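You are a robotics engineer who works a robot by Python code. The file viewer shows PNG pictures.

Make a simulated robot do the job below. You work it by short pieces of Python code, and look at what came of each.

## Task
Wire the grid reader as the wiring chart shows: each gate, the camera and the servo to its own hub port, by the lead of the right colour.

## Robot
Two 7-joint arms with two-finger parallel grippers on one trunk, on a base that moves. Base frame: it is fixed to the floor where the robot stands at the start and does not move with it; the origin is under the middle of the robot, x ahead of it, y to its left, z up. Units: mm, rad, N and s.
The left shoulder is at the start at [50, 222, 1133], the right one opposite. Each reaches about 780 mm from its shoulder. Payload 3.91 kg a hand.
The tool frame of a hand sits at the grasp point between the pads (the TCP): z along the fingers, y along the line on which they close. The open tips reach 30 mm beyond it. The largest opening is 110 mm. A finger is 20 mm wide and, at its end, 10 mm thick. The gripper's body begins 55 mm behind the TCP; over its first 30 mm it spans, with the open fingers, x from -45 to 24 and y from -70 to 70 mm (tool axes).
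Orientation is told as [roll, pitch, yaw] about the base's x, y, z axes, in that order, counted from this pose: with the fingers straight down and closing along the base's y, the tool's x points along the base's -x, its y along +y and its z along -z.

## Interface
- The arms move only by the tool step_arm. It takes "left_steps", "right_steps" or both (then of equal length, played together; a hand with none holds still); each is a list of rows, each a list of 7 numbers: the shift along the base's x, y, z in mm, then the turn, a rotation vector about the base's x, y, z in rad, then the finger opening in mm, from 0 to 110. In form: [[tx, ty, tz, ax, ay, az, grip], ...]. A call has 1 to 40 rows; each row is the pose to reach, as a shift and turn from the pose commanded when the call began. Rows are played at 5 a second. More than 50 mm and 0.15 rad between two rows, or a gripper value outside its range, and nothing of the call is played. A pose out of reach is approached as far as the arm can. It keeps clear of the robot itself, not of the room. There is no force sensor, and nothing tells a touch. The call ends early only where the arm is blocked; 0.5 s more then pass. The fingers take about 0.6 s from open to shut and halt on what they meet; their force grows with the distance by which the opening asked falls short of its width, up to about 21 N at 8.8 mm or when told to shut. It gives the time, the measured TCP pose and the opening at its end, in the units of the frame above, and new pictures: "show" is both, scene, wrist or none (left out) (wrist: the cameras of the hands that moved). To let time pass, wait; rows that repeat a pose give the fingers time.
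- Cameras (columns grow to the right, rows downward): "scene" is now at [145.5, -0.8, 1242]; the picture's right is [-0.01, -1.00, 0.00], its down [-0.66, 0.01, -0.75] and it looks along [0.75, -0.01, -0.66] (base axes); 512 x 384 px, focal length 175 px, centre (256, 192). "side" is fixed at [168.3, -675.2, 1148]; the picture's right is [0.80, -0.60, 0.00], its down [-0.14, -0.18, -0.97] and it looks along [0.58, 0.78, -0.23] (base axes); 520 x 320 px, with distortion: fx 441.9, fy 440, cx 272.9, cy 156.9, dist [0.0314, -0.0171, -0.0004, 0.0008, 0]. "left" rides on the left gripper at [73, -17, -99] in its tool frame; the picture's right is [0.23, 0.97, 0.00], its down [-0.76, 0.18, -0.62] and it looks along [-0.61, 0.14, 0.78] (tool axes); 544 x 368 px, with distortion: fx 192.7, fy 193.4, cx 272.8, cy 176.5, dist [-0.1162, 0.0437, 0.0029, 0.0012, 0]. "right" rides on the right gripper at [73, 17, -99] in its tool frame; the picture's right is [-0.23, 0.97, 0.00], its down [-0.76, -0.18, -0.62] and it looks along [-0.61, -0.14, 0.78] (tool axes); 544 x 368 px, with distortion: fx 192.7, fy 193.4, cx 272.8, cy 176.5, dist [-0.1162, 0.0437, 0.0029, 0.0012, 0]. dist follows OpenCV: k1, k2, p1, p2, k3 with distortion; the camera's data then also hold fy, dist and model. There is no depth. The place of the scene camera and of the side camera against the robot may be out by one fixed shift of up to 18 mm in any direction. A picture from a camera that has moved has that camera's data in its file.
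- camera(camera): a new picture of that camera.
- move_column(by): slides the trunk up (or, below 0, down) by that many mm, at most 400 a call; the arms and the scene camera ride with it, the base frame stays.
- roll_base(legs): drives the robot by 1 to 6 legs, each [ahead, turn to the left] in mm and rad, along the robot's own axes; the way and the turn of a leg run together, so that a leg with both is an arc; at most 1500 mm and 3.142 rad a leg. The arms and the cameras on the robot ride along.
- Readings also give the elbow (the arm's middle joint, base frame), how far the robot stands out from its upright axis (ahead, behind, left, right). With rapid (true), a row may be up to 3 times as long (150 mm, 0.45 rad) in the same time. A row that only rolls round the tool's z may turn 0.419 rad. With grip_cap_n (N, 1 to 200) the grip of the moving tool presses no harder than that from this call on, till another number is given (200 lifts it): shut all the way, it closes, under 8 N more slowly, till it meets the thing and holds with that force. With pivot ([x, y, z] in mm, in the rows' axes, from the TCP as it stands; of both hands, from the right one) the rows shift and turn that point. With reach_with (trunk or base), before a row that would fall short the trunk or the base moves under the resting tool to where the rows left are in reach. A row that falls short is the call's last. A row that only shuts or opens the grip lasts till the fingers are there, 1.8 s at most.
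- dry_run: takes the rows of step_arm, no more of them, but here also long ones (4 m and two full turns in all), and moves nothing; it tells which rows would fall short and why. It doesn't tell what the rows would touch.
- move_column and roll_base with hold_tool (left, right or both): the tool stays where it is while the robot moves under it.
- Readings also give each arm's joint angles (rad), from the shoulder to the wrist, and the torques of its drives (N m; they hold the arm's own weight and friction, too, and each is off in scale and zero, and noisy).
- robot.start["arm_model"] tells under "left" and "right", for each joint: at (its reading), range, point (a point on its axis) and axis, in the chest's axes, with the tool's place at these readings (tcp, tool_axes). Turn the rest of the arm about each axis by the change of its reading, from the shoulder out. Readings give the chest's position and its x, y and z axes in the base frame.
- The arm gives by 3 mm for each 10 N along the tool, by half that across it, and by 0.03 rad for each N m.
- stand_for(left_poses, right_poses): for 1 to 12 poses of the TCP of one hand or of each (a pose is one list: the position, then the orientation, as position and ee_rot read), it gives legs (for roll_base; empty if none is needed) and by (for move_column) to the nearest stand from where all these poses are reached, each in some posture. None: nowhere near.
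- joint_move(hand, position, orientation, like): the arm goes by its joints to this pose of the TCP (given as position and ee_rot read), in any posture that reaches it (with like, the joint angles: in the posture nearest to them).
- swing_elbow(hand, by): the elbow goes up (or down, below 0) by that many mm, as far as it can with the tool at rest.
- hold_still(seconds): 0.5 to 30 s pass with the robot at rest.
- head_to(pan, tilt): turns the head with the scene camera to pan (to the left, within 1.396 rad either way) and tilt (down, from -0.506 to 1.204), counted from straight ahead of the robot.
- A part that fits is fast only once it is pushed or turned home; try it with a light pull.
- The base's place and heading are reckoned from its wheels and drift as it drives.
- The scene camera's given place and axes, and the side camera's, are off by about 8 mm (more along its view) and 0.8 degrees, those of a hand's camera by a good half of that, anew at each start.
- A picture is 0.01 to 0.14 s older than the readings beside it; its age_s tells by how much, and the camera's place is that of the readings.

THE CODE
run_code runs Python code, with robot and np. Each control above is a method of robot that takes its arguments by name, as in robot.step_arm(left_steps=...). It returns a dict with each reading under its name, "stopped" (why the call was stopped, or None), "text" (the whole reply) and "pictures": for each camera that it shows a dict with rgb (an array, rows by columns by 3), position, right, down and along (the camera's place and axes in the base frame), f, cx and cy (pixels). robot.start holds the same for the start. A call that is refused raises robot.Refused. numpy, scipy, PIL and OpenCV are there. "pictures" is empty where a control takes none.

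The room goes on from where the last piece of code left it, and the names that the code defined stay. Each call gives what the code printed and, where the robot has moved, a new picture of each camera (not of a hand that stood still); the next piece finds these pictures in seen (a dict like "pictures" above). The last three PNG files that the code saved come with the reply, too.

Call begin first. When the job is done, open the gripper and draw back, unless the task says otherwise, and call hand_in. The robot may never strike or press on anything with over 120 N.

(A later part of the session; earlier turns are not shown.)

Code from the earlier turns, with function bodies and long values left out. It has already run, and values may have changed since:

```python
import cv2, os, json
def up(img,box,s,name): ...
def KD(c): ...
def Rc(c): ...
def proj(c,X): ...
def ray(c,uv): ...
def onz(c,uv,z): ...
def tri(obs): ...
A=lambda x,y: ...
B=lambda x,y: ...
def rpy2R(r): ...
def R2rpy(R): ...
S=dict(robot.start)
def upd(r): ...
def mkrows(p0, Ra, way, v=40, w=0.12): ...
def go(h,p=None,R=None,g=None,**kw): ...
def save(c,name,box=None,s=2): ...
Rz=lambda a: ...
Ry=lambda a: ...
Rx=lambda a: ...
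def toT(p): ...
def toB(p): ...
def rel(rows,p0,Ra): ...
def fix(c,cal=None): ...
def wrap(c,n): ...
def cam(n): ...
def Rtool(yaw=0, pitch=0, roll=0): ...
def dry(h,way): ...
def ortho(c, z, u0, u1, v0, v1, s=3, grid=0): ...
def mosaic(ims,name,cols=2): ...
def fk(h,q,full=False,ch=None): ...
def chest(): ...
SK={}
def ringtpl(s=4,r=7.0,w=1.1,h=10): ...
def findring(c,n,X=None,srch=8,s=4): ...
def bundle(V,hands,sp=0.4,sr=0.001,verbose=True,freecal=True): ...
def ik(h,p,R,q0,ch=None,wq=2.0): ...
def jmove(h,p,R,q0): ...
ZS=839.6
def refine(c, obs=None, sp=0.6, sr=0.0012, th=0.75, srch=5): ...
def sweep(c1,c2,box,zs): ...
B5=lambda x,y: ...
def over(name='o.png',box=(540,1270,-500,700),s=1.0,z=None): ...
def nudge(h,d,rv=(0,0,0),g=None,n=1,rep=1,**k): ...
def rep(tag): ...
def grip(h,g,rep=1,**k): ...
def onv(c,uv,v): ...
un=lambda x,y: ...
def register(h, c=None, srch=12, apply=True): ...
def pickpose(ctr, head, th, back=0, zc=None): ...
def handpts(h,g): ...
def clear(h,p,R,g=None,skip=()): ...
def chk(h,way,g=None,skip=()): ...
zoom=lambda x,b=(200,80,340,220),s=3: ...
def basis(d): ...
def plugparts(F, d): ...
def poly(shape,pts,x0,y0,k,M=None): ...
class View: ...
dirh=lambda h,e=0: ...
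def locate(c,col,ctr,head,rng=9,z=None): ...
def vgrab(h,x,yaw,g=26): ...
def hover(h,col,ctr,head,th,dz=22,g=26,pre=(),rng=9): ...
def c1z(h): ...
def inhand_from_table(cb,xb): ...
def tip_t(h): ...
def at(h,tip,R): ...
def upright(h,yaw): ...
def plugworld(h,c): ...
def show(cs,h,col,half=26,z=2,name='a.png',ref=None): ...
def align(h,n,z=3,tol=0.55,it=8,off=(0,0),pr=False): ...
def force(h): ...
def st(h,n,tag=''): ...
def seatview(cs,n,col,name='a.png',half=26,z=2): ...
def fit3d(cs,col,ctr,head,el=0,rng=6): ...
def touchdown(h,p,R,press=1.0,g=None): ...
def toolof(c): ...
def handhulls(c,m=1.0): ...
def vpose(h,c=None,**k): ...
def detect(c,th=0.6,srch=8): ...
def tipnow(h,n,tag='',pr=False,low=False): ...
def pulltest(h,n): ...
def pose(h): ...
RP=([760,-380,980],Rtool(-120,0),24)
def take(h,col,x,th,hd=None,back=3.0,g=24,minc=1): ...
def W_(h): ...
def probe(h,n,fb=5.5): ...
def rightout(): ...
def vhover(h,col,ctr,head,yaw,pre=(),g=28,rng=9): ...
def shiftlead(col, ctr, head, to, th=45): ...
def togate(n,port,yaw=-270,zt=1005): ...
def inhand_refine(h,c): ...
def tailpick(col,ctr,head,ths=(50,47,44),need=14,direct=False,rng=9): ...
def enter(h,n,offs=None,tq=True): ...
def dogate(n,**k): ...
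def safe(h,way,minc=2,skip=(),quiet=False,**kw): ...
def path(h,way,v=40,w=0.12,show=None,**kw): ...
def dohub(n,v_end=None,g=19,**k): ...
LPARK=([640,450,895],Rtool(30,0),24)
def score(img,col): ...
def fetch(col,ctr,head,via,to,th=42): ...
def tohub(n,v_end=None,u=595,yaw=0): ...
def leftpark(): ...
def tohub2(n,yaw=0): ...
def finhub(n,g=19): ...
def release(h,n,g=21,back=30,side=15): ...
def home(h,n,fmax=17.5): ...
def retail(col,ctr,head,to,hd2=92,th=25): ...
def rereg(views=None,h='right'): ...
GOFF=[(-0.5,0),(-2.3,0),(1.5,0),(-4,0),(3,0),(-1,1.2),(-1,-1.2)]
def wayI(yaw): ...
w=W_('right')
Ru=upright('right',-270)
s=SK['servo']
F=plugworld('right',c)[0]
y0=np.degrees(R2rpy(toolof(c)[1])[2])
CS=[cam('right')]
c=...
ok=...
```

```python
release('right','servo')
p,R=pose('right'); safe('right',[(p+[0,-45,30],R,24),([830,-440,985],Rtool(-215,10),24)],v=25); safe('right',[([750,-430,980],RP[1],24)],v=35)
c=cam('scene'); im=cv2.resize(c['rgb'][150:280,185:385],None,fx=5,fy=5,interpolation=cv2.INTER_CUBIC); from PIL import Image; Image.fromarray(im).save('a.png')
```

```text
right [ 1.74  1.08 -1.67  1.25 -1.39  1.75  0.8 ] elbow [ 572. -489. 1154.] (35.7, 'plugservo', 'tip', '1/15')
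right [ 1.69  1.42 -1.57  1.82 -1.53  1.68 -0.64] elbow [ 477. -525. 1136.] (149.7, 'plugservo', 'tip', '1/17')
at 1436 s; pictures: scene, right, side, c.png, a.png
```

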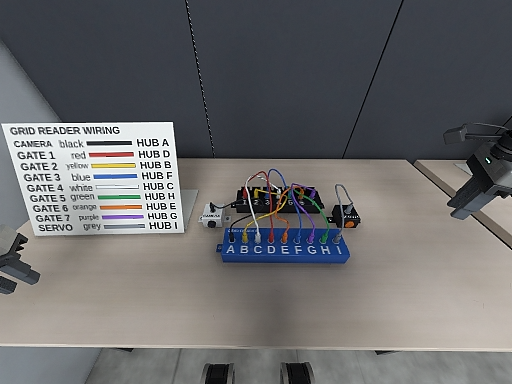

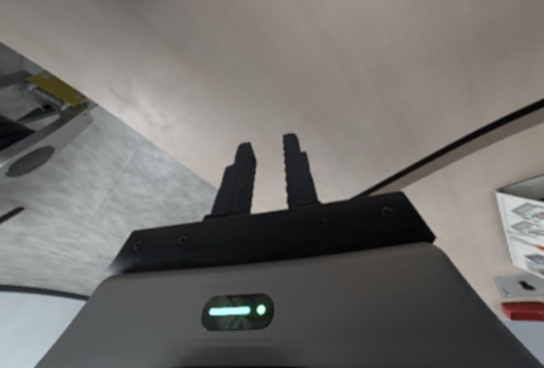

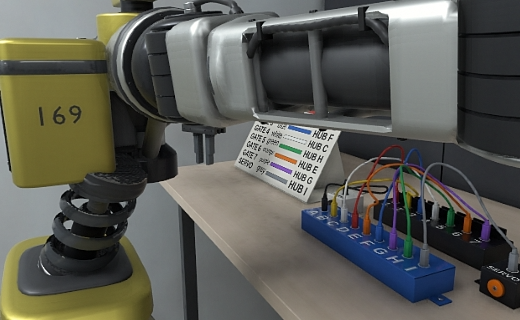

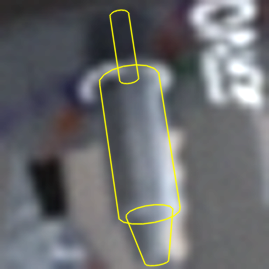

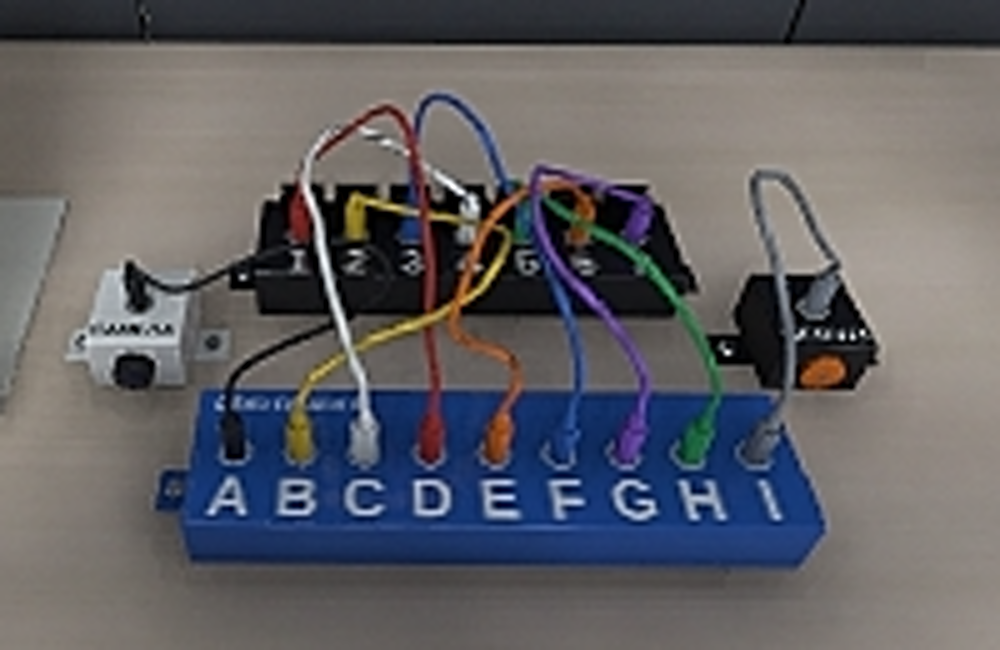

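```python
COLS=dict(A='black',B='yellow',C='white',D='red',E='orange',F='blue',G='purple',H='green',I='grey',cam='black',servo='grey'); COLS.update({'1':'red','2':'yellow','3':'blue','4':'white','5':'green','6':'orange','7':'purple'})
IN=[]
safe('left',[([650,250,905],Rtool(10,0),24),([680,60,895],Rtool(0,18),24),([692,15,878],Rtool(-5,24),24)],v=30); IN.append(cam('left'))
safe('left',[([692,-75,878],Rtool(-5,24),24)],v=30); IN.append(cam('left'))
safe('left',[([692,-150,878],Rtool(-12,24),24)],v=30); IN.append(cam('left'))
tiles=[]
for n in 'ABCDEFGHI':
    c=fix(IN[0] if n in 'ABC' else IN[1] if n in 'DEF' else IN[2]); F=SK[n].copy(); d=np.array([0,0,-1.])
    v=View(c,F+[0,0,12],COLS[n],half=30,k=4); tiles.append(np.ascontiguousarray(v.draw(F,d,1.0)[::-1,::-1]))
mosaic(tiles,'a.png',5)
Image.fromarray(cv2.resize(IN[1]['rgb'][::-1,::-1][140:368],None,fx=2.2,fy=2.2,interpolation=cv2.INTER_CUBIC)).save('b.png')
```

```text
left [ 1.43  0.37 -1.76  2.25 -2.23  1.58 -1.3 ] elbow [ 695.  300. 1086.] (10.5, 'hub', 'tip', '31/31')
left [ 1.41  0.05 -1.72  1.99 -2.18  1.62 -1.26] elbow [ 705.  204. 1082.] (8.5, 'hub', 'tip', '1/7')
left [ 1.41 -0.16 -1.72  1.75 -2.16  1.55 -1.4 ] elbow [ 697.  141. 1079.] (9.4, 'hub', 'tip', '5/5')
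at 1442 s; pictures: scene, left, side, a.png, b.png
```

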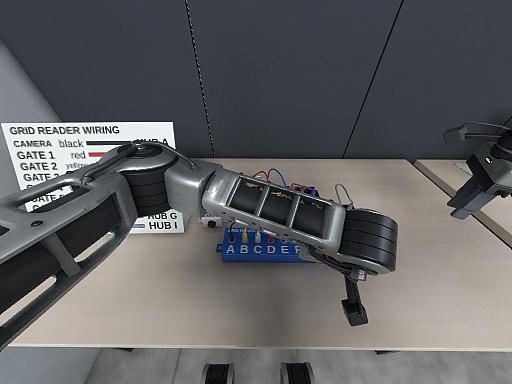

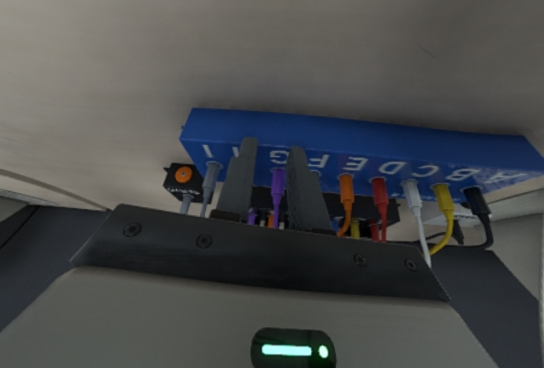

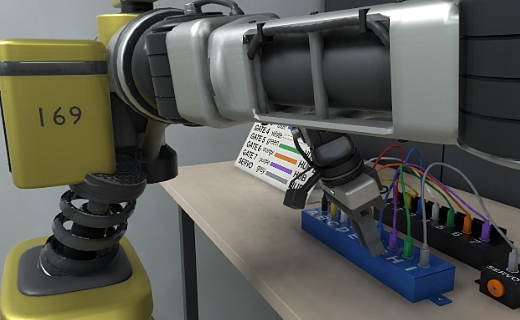

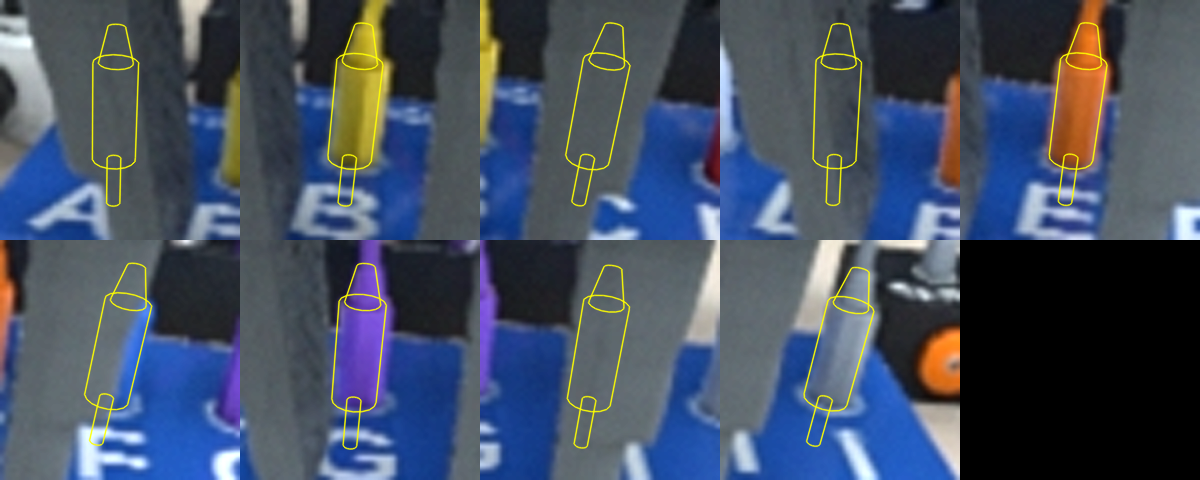

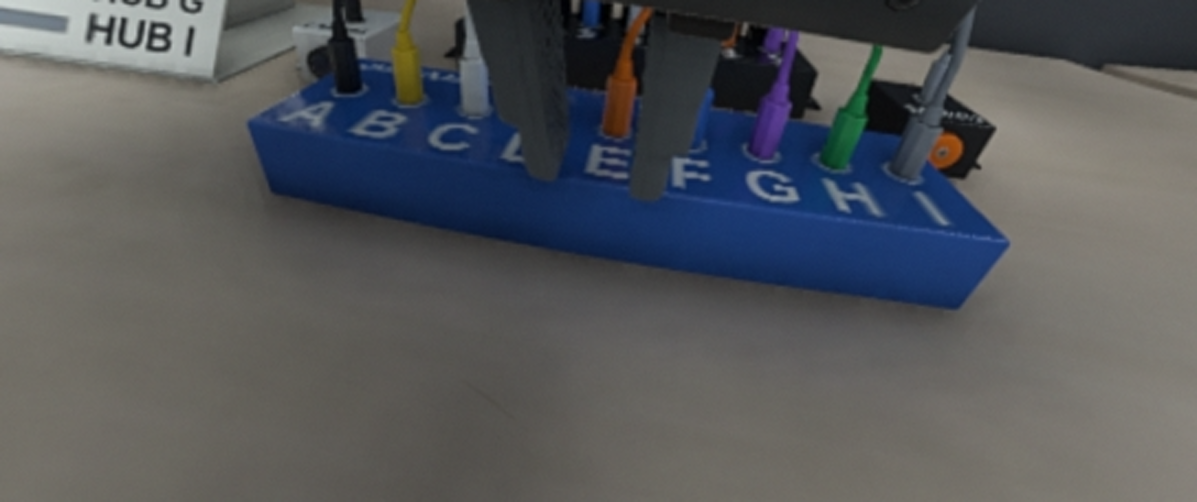

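```python
def tile(c,n,half=24,z=1.25,flip=True):
    c=fix(c); F=SK[n].copy(); d=np.array([0,0,-1.]); v=View(c,F+[0,0,12],COLS[n],half=half,k=4); im=v.draw(F,d,z)
    im=np.ascontiguousarray(im[::-1,::-1]) if flip else im
    cv2.putText(im,n,(4,20),cv2.FONT_HERSHEY_SIMPLEX,.7,(255,255,255),2); return im
mosaic([tile(IN[1],'A'),tile(IN[1],'C'),tile(IN[0],'D'),tile(IN[2],'D'),tile(IN[0],'F'),tile(IN[1],'H')],'a.png',3)
safe('left',[([670,-120,900],Rtool(-5,15),24),([670,120,905],Rtool(0,12),24)],v=30)
way=[([730,170,935],Rtool(-25,20),24),([790,135,930],Rtool(-35,32),24)]
print(chk('left',way),dry('left',way)['text'][:200])
```

```text
left [ 1.4   0.81 -1.58  2.44 -1.96  1.58 -1.52] elbow [ 630.  412. 1091.] (19.7, 'hub', 'tip', '1/20')
[(42.3, 'chart4', 'body', '11/11'), (45.0, 'plugcam', 'tip', '11/11'), (51.3, 'hub', 'tip', '1/11')] every row is in reach
at 1445 s; pictures: scene, left, side, a.png
```

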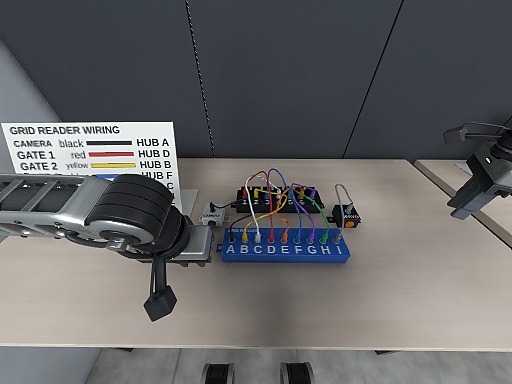

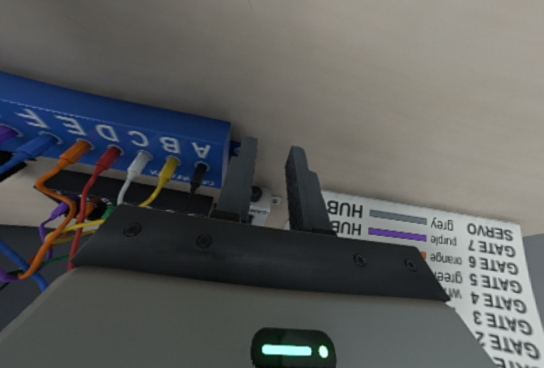

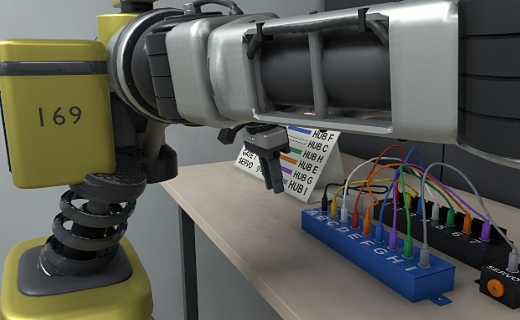

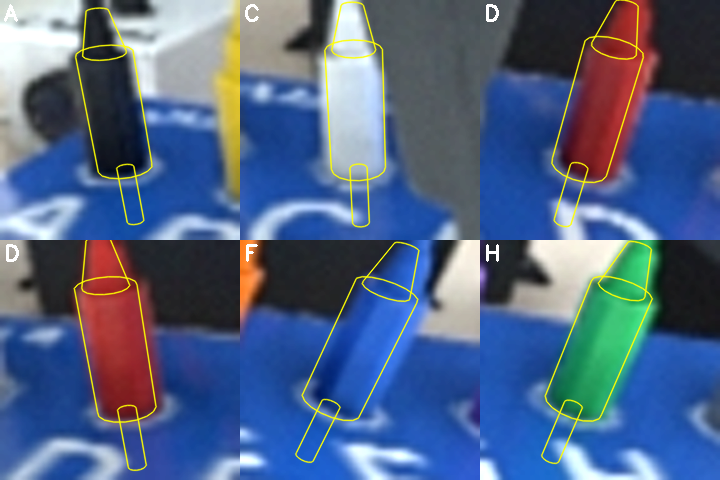

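```python
safe('left',[([720,160,935],Rtool(-25,25),24),([785,140,935],Rtool(-32,50),24)],v=25); cL=cam('left')
safe('left',[([700,170,930],Rtool(-15,20),24),([650,250,910],Rtool(15,0),24),LPARK],v=35)
safe('right',[([850,-450,1000],Rtool(-215,10),24),([950,-380,985],Rtool(-255,35),24),([985,-230,945],Rtool(-240,48),24)],v=30); cR=cam('right')
mosaic([tile(cL,'cam',20,1.4),tile(cL,'1',16,1.75),tile(cL,'2',16,1.75),tile(cL,'3',16,1.75)]+[tile(cR,n,16,1.75) for n in '1234567'],'a.png',4)
Image.fromarray(cv2.resize(cL['rgb'][::-1,::-1][170:330,130:400],None,fx=4,fy=4,interpolation=cv2.INTER_CUBIC)).save('b.png')
Image.fromarray(cv2.resize(cR['rgb'][::-1,::-1][170:330,130:400],None,fx=4,fy=4,interpolation=cv2.INTER_CUBIC)).save('c.png')
```

```text
left [ 1.27  1.18 -1.54  2.37 -2.5   0.84 -2.21] elbow [ 535.  474. 1090.] (52.2, 'hub', 'tip', '1/10')
left [ 1.38  1.8  -1.57  2.06 -1.62  1.39 -2.36] elbow [ 364.  502. 1138.] (56.1, 'chart2', 'tip', '1/27')
Traceback (most recent call last):
  File "code158", line 3, in <module>
    safe('right',[([850,-450,1000],Rtool(-215,10),24),([950,-380,985],Rtool(-255,35),24),([985,-230,945],Rtool(-240,48),24)],v=30); cR=cam('right')
    ~~~~^^^^^^^^^^^^^^^^^^^^^^^^^^^^^^^^^^^^^^^^^^^^^^^^^^^^^^^^^^^^^^^^^^^^^^^^^^^^^^^^^^^^^^^^^^^^^^^^^^^^^^^^^^^^^^^^^^^^^^^^^^
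  File "code103", line 8, in safe
    raise RuntimeError(f'not moved: {k} {t[:330]}')
RuntimeError: not moved: [(63.1, 'flags', 'tip', '37/37'), (68.6, 'plug7', 'tip', '37/37'), (68.8, 'wall', 'wrist2', '37/37')] right hand would fall short: row 2, 3 (row 2: the arm is stretched; short by 50.0 mm and 0.332 rad; no clear posture reaches the last pose from here; it does with the base 200.0 mm ahead and 0.0 to the left; with reach_with the robot looks for a place from which the rows are in reach)
at 1451 s; pictures: scene, left, side
```

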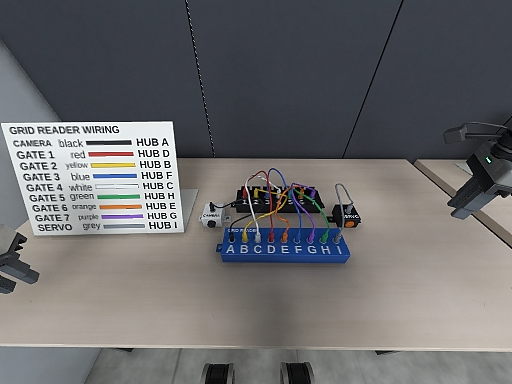

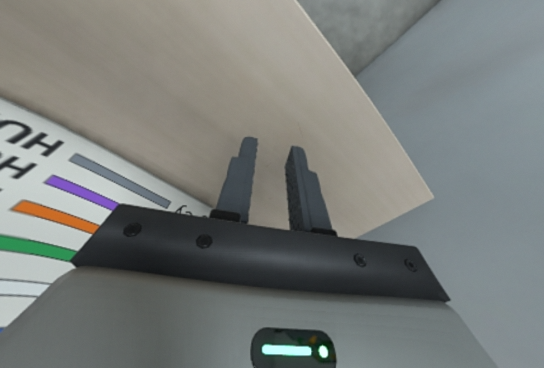

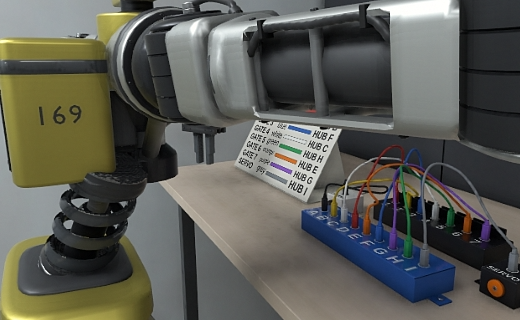

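```python
mosaic([tile(cL,'cam',20,1.4)]+[tile(cL,n,12,2.33) for n in '1234567'],'a.png',4)
Image.fromarray(cv2.resize(cL['rgb'][::-1,::-1][190:330,150:420],None,fx=4,fy=4,interpolation=cv2.INTER_CUBIC)).save('b.png')
sd=robot.camera(camera='side'); sd=sd['pictures']['side'] if 'pictures' in sd else sd
im=sd['rgb'][140:310,290:520].astype(float); im=(255*(im/255)**0.75).astype(np.uint8)
Image.fromarray(cv2.resize(im,None,fx=5,fy=5,interpolation=cv2.INTER_CUBIC)).save('c.png')
```

```text
at 1451 s; pictures: a.png, b.png, c.png
```

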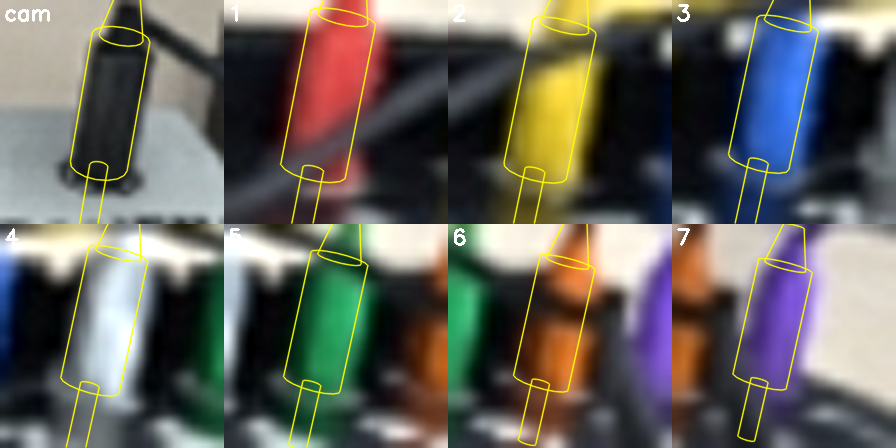

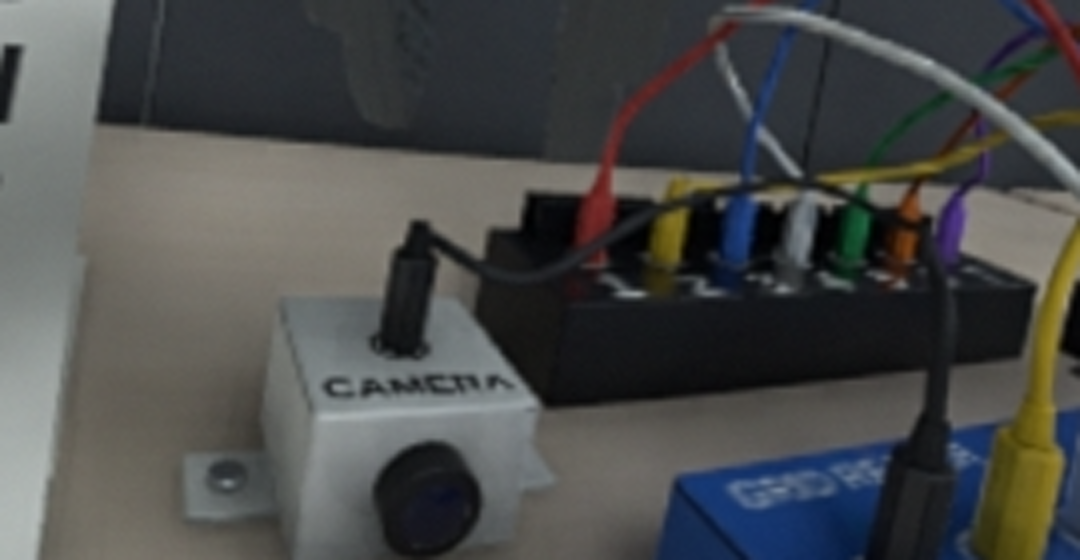

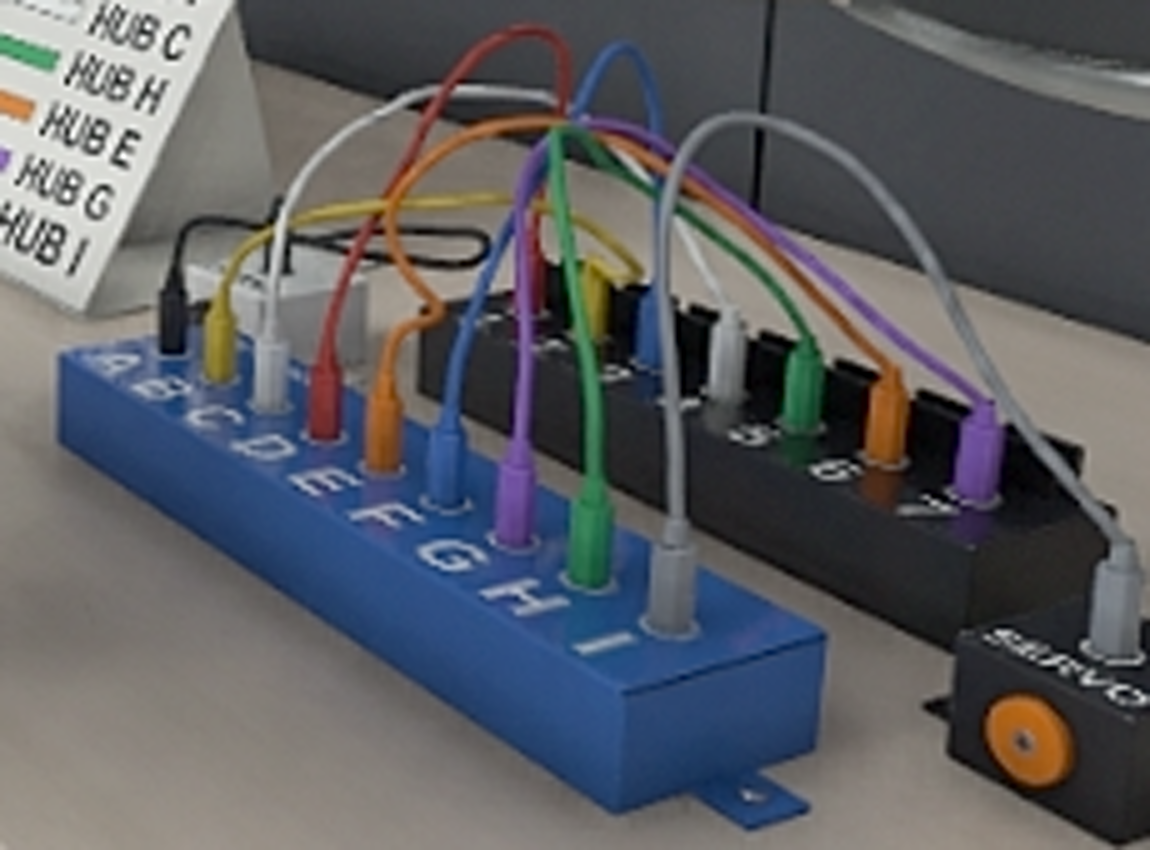

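```python
p,R=pose('left'); safe('left',[(p+[0,0,50],R,90)],v=30)
p,R=pose('right'); safe('right',[(p+[-20,-10,20],R,90)],v=30)
upd(robot.hold_still(seconds=5))
c=cam('scene'); print(S['left_finger_gap'],S['right_finger_gap'])
Image.fromarray(cv2.resize(c['rgb'][115:275,0:380],None,fx=3.4,fy=3.4,interpolation=cv2.INTER_CUBIC)).save('a.png')
```

```text
left [ 1.44  1.82 -1.43  2.07 -1.54  1.56 -2.37] elbow [ 358.  502. 1139.] (105.0, 'table', 'finger', '1/4')
right [ 1.76  1.48 -1.55  1.86 -1.5   1.76 -0.66] elbow [ 459. -529. 1134.] (185.6, 'servo', 'tip', '1/2')
89.8 89.9
at 1458 s; pictures: scene, right, left, side, a.png
```

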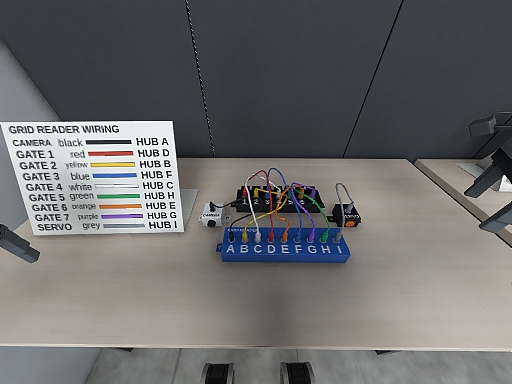

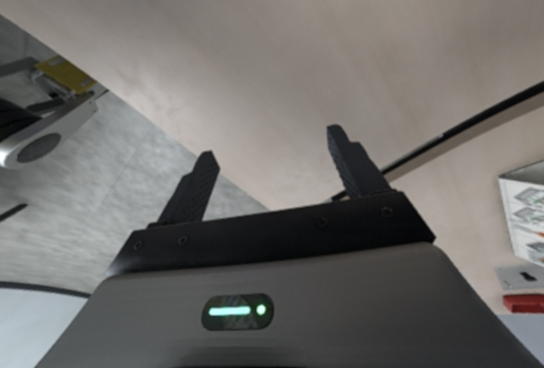

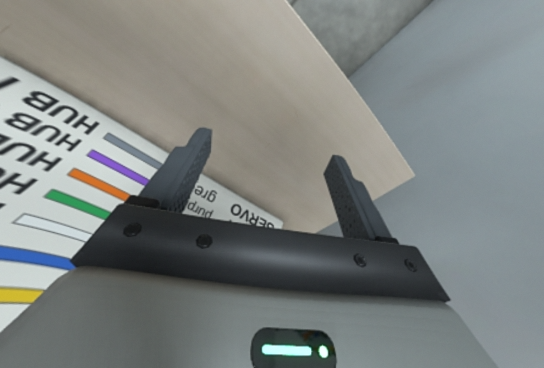

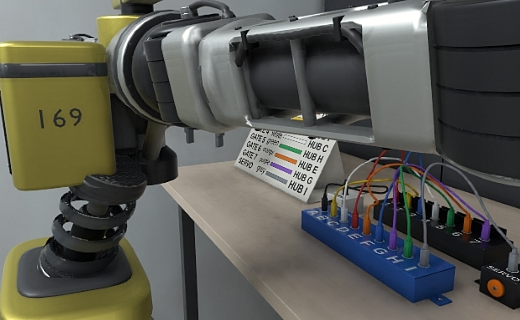

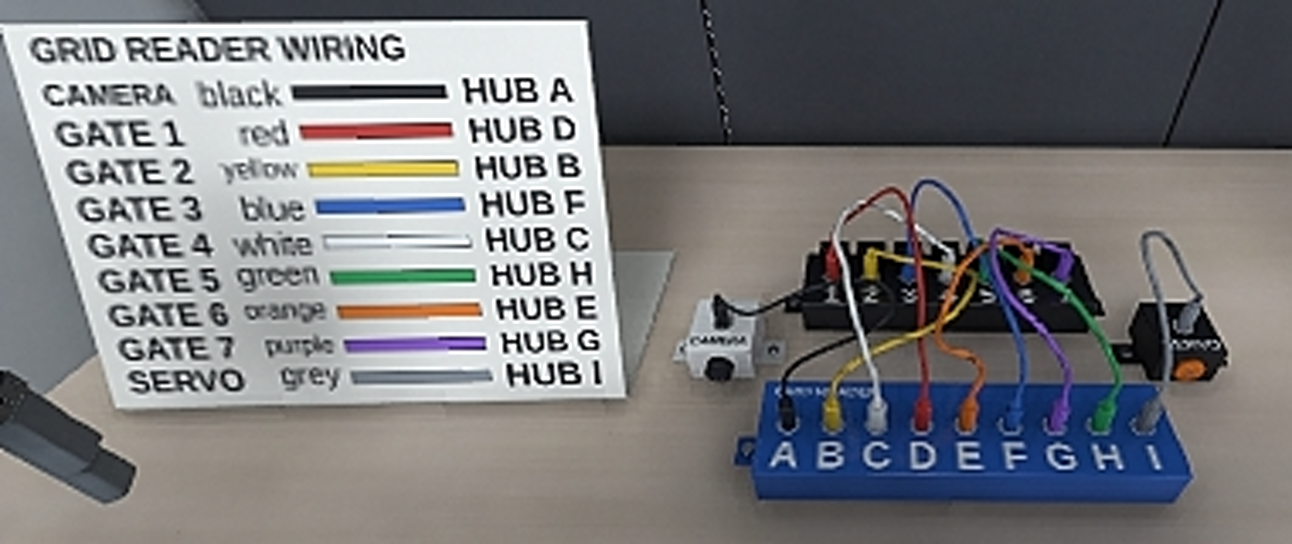

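Request:
hand_in()

```text
Handed in.
```

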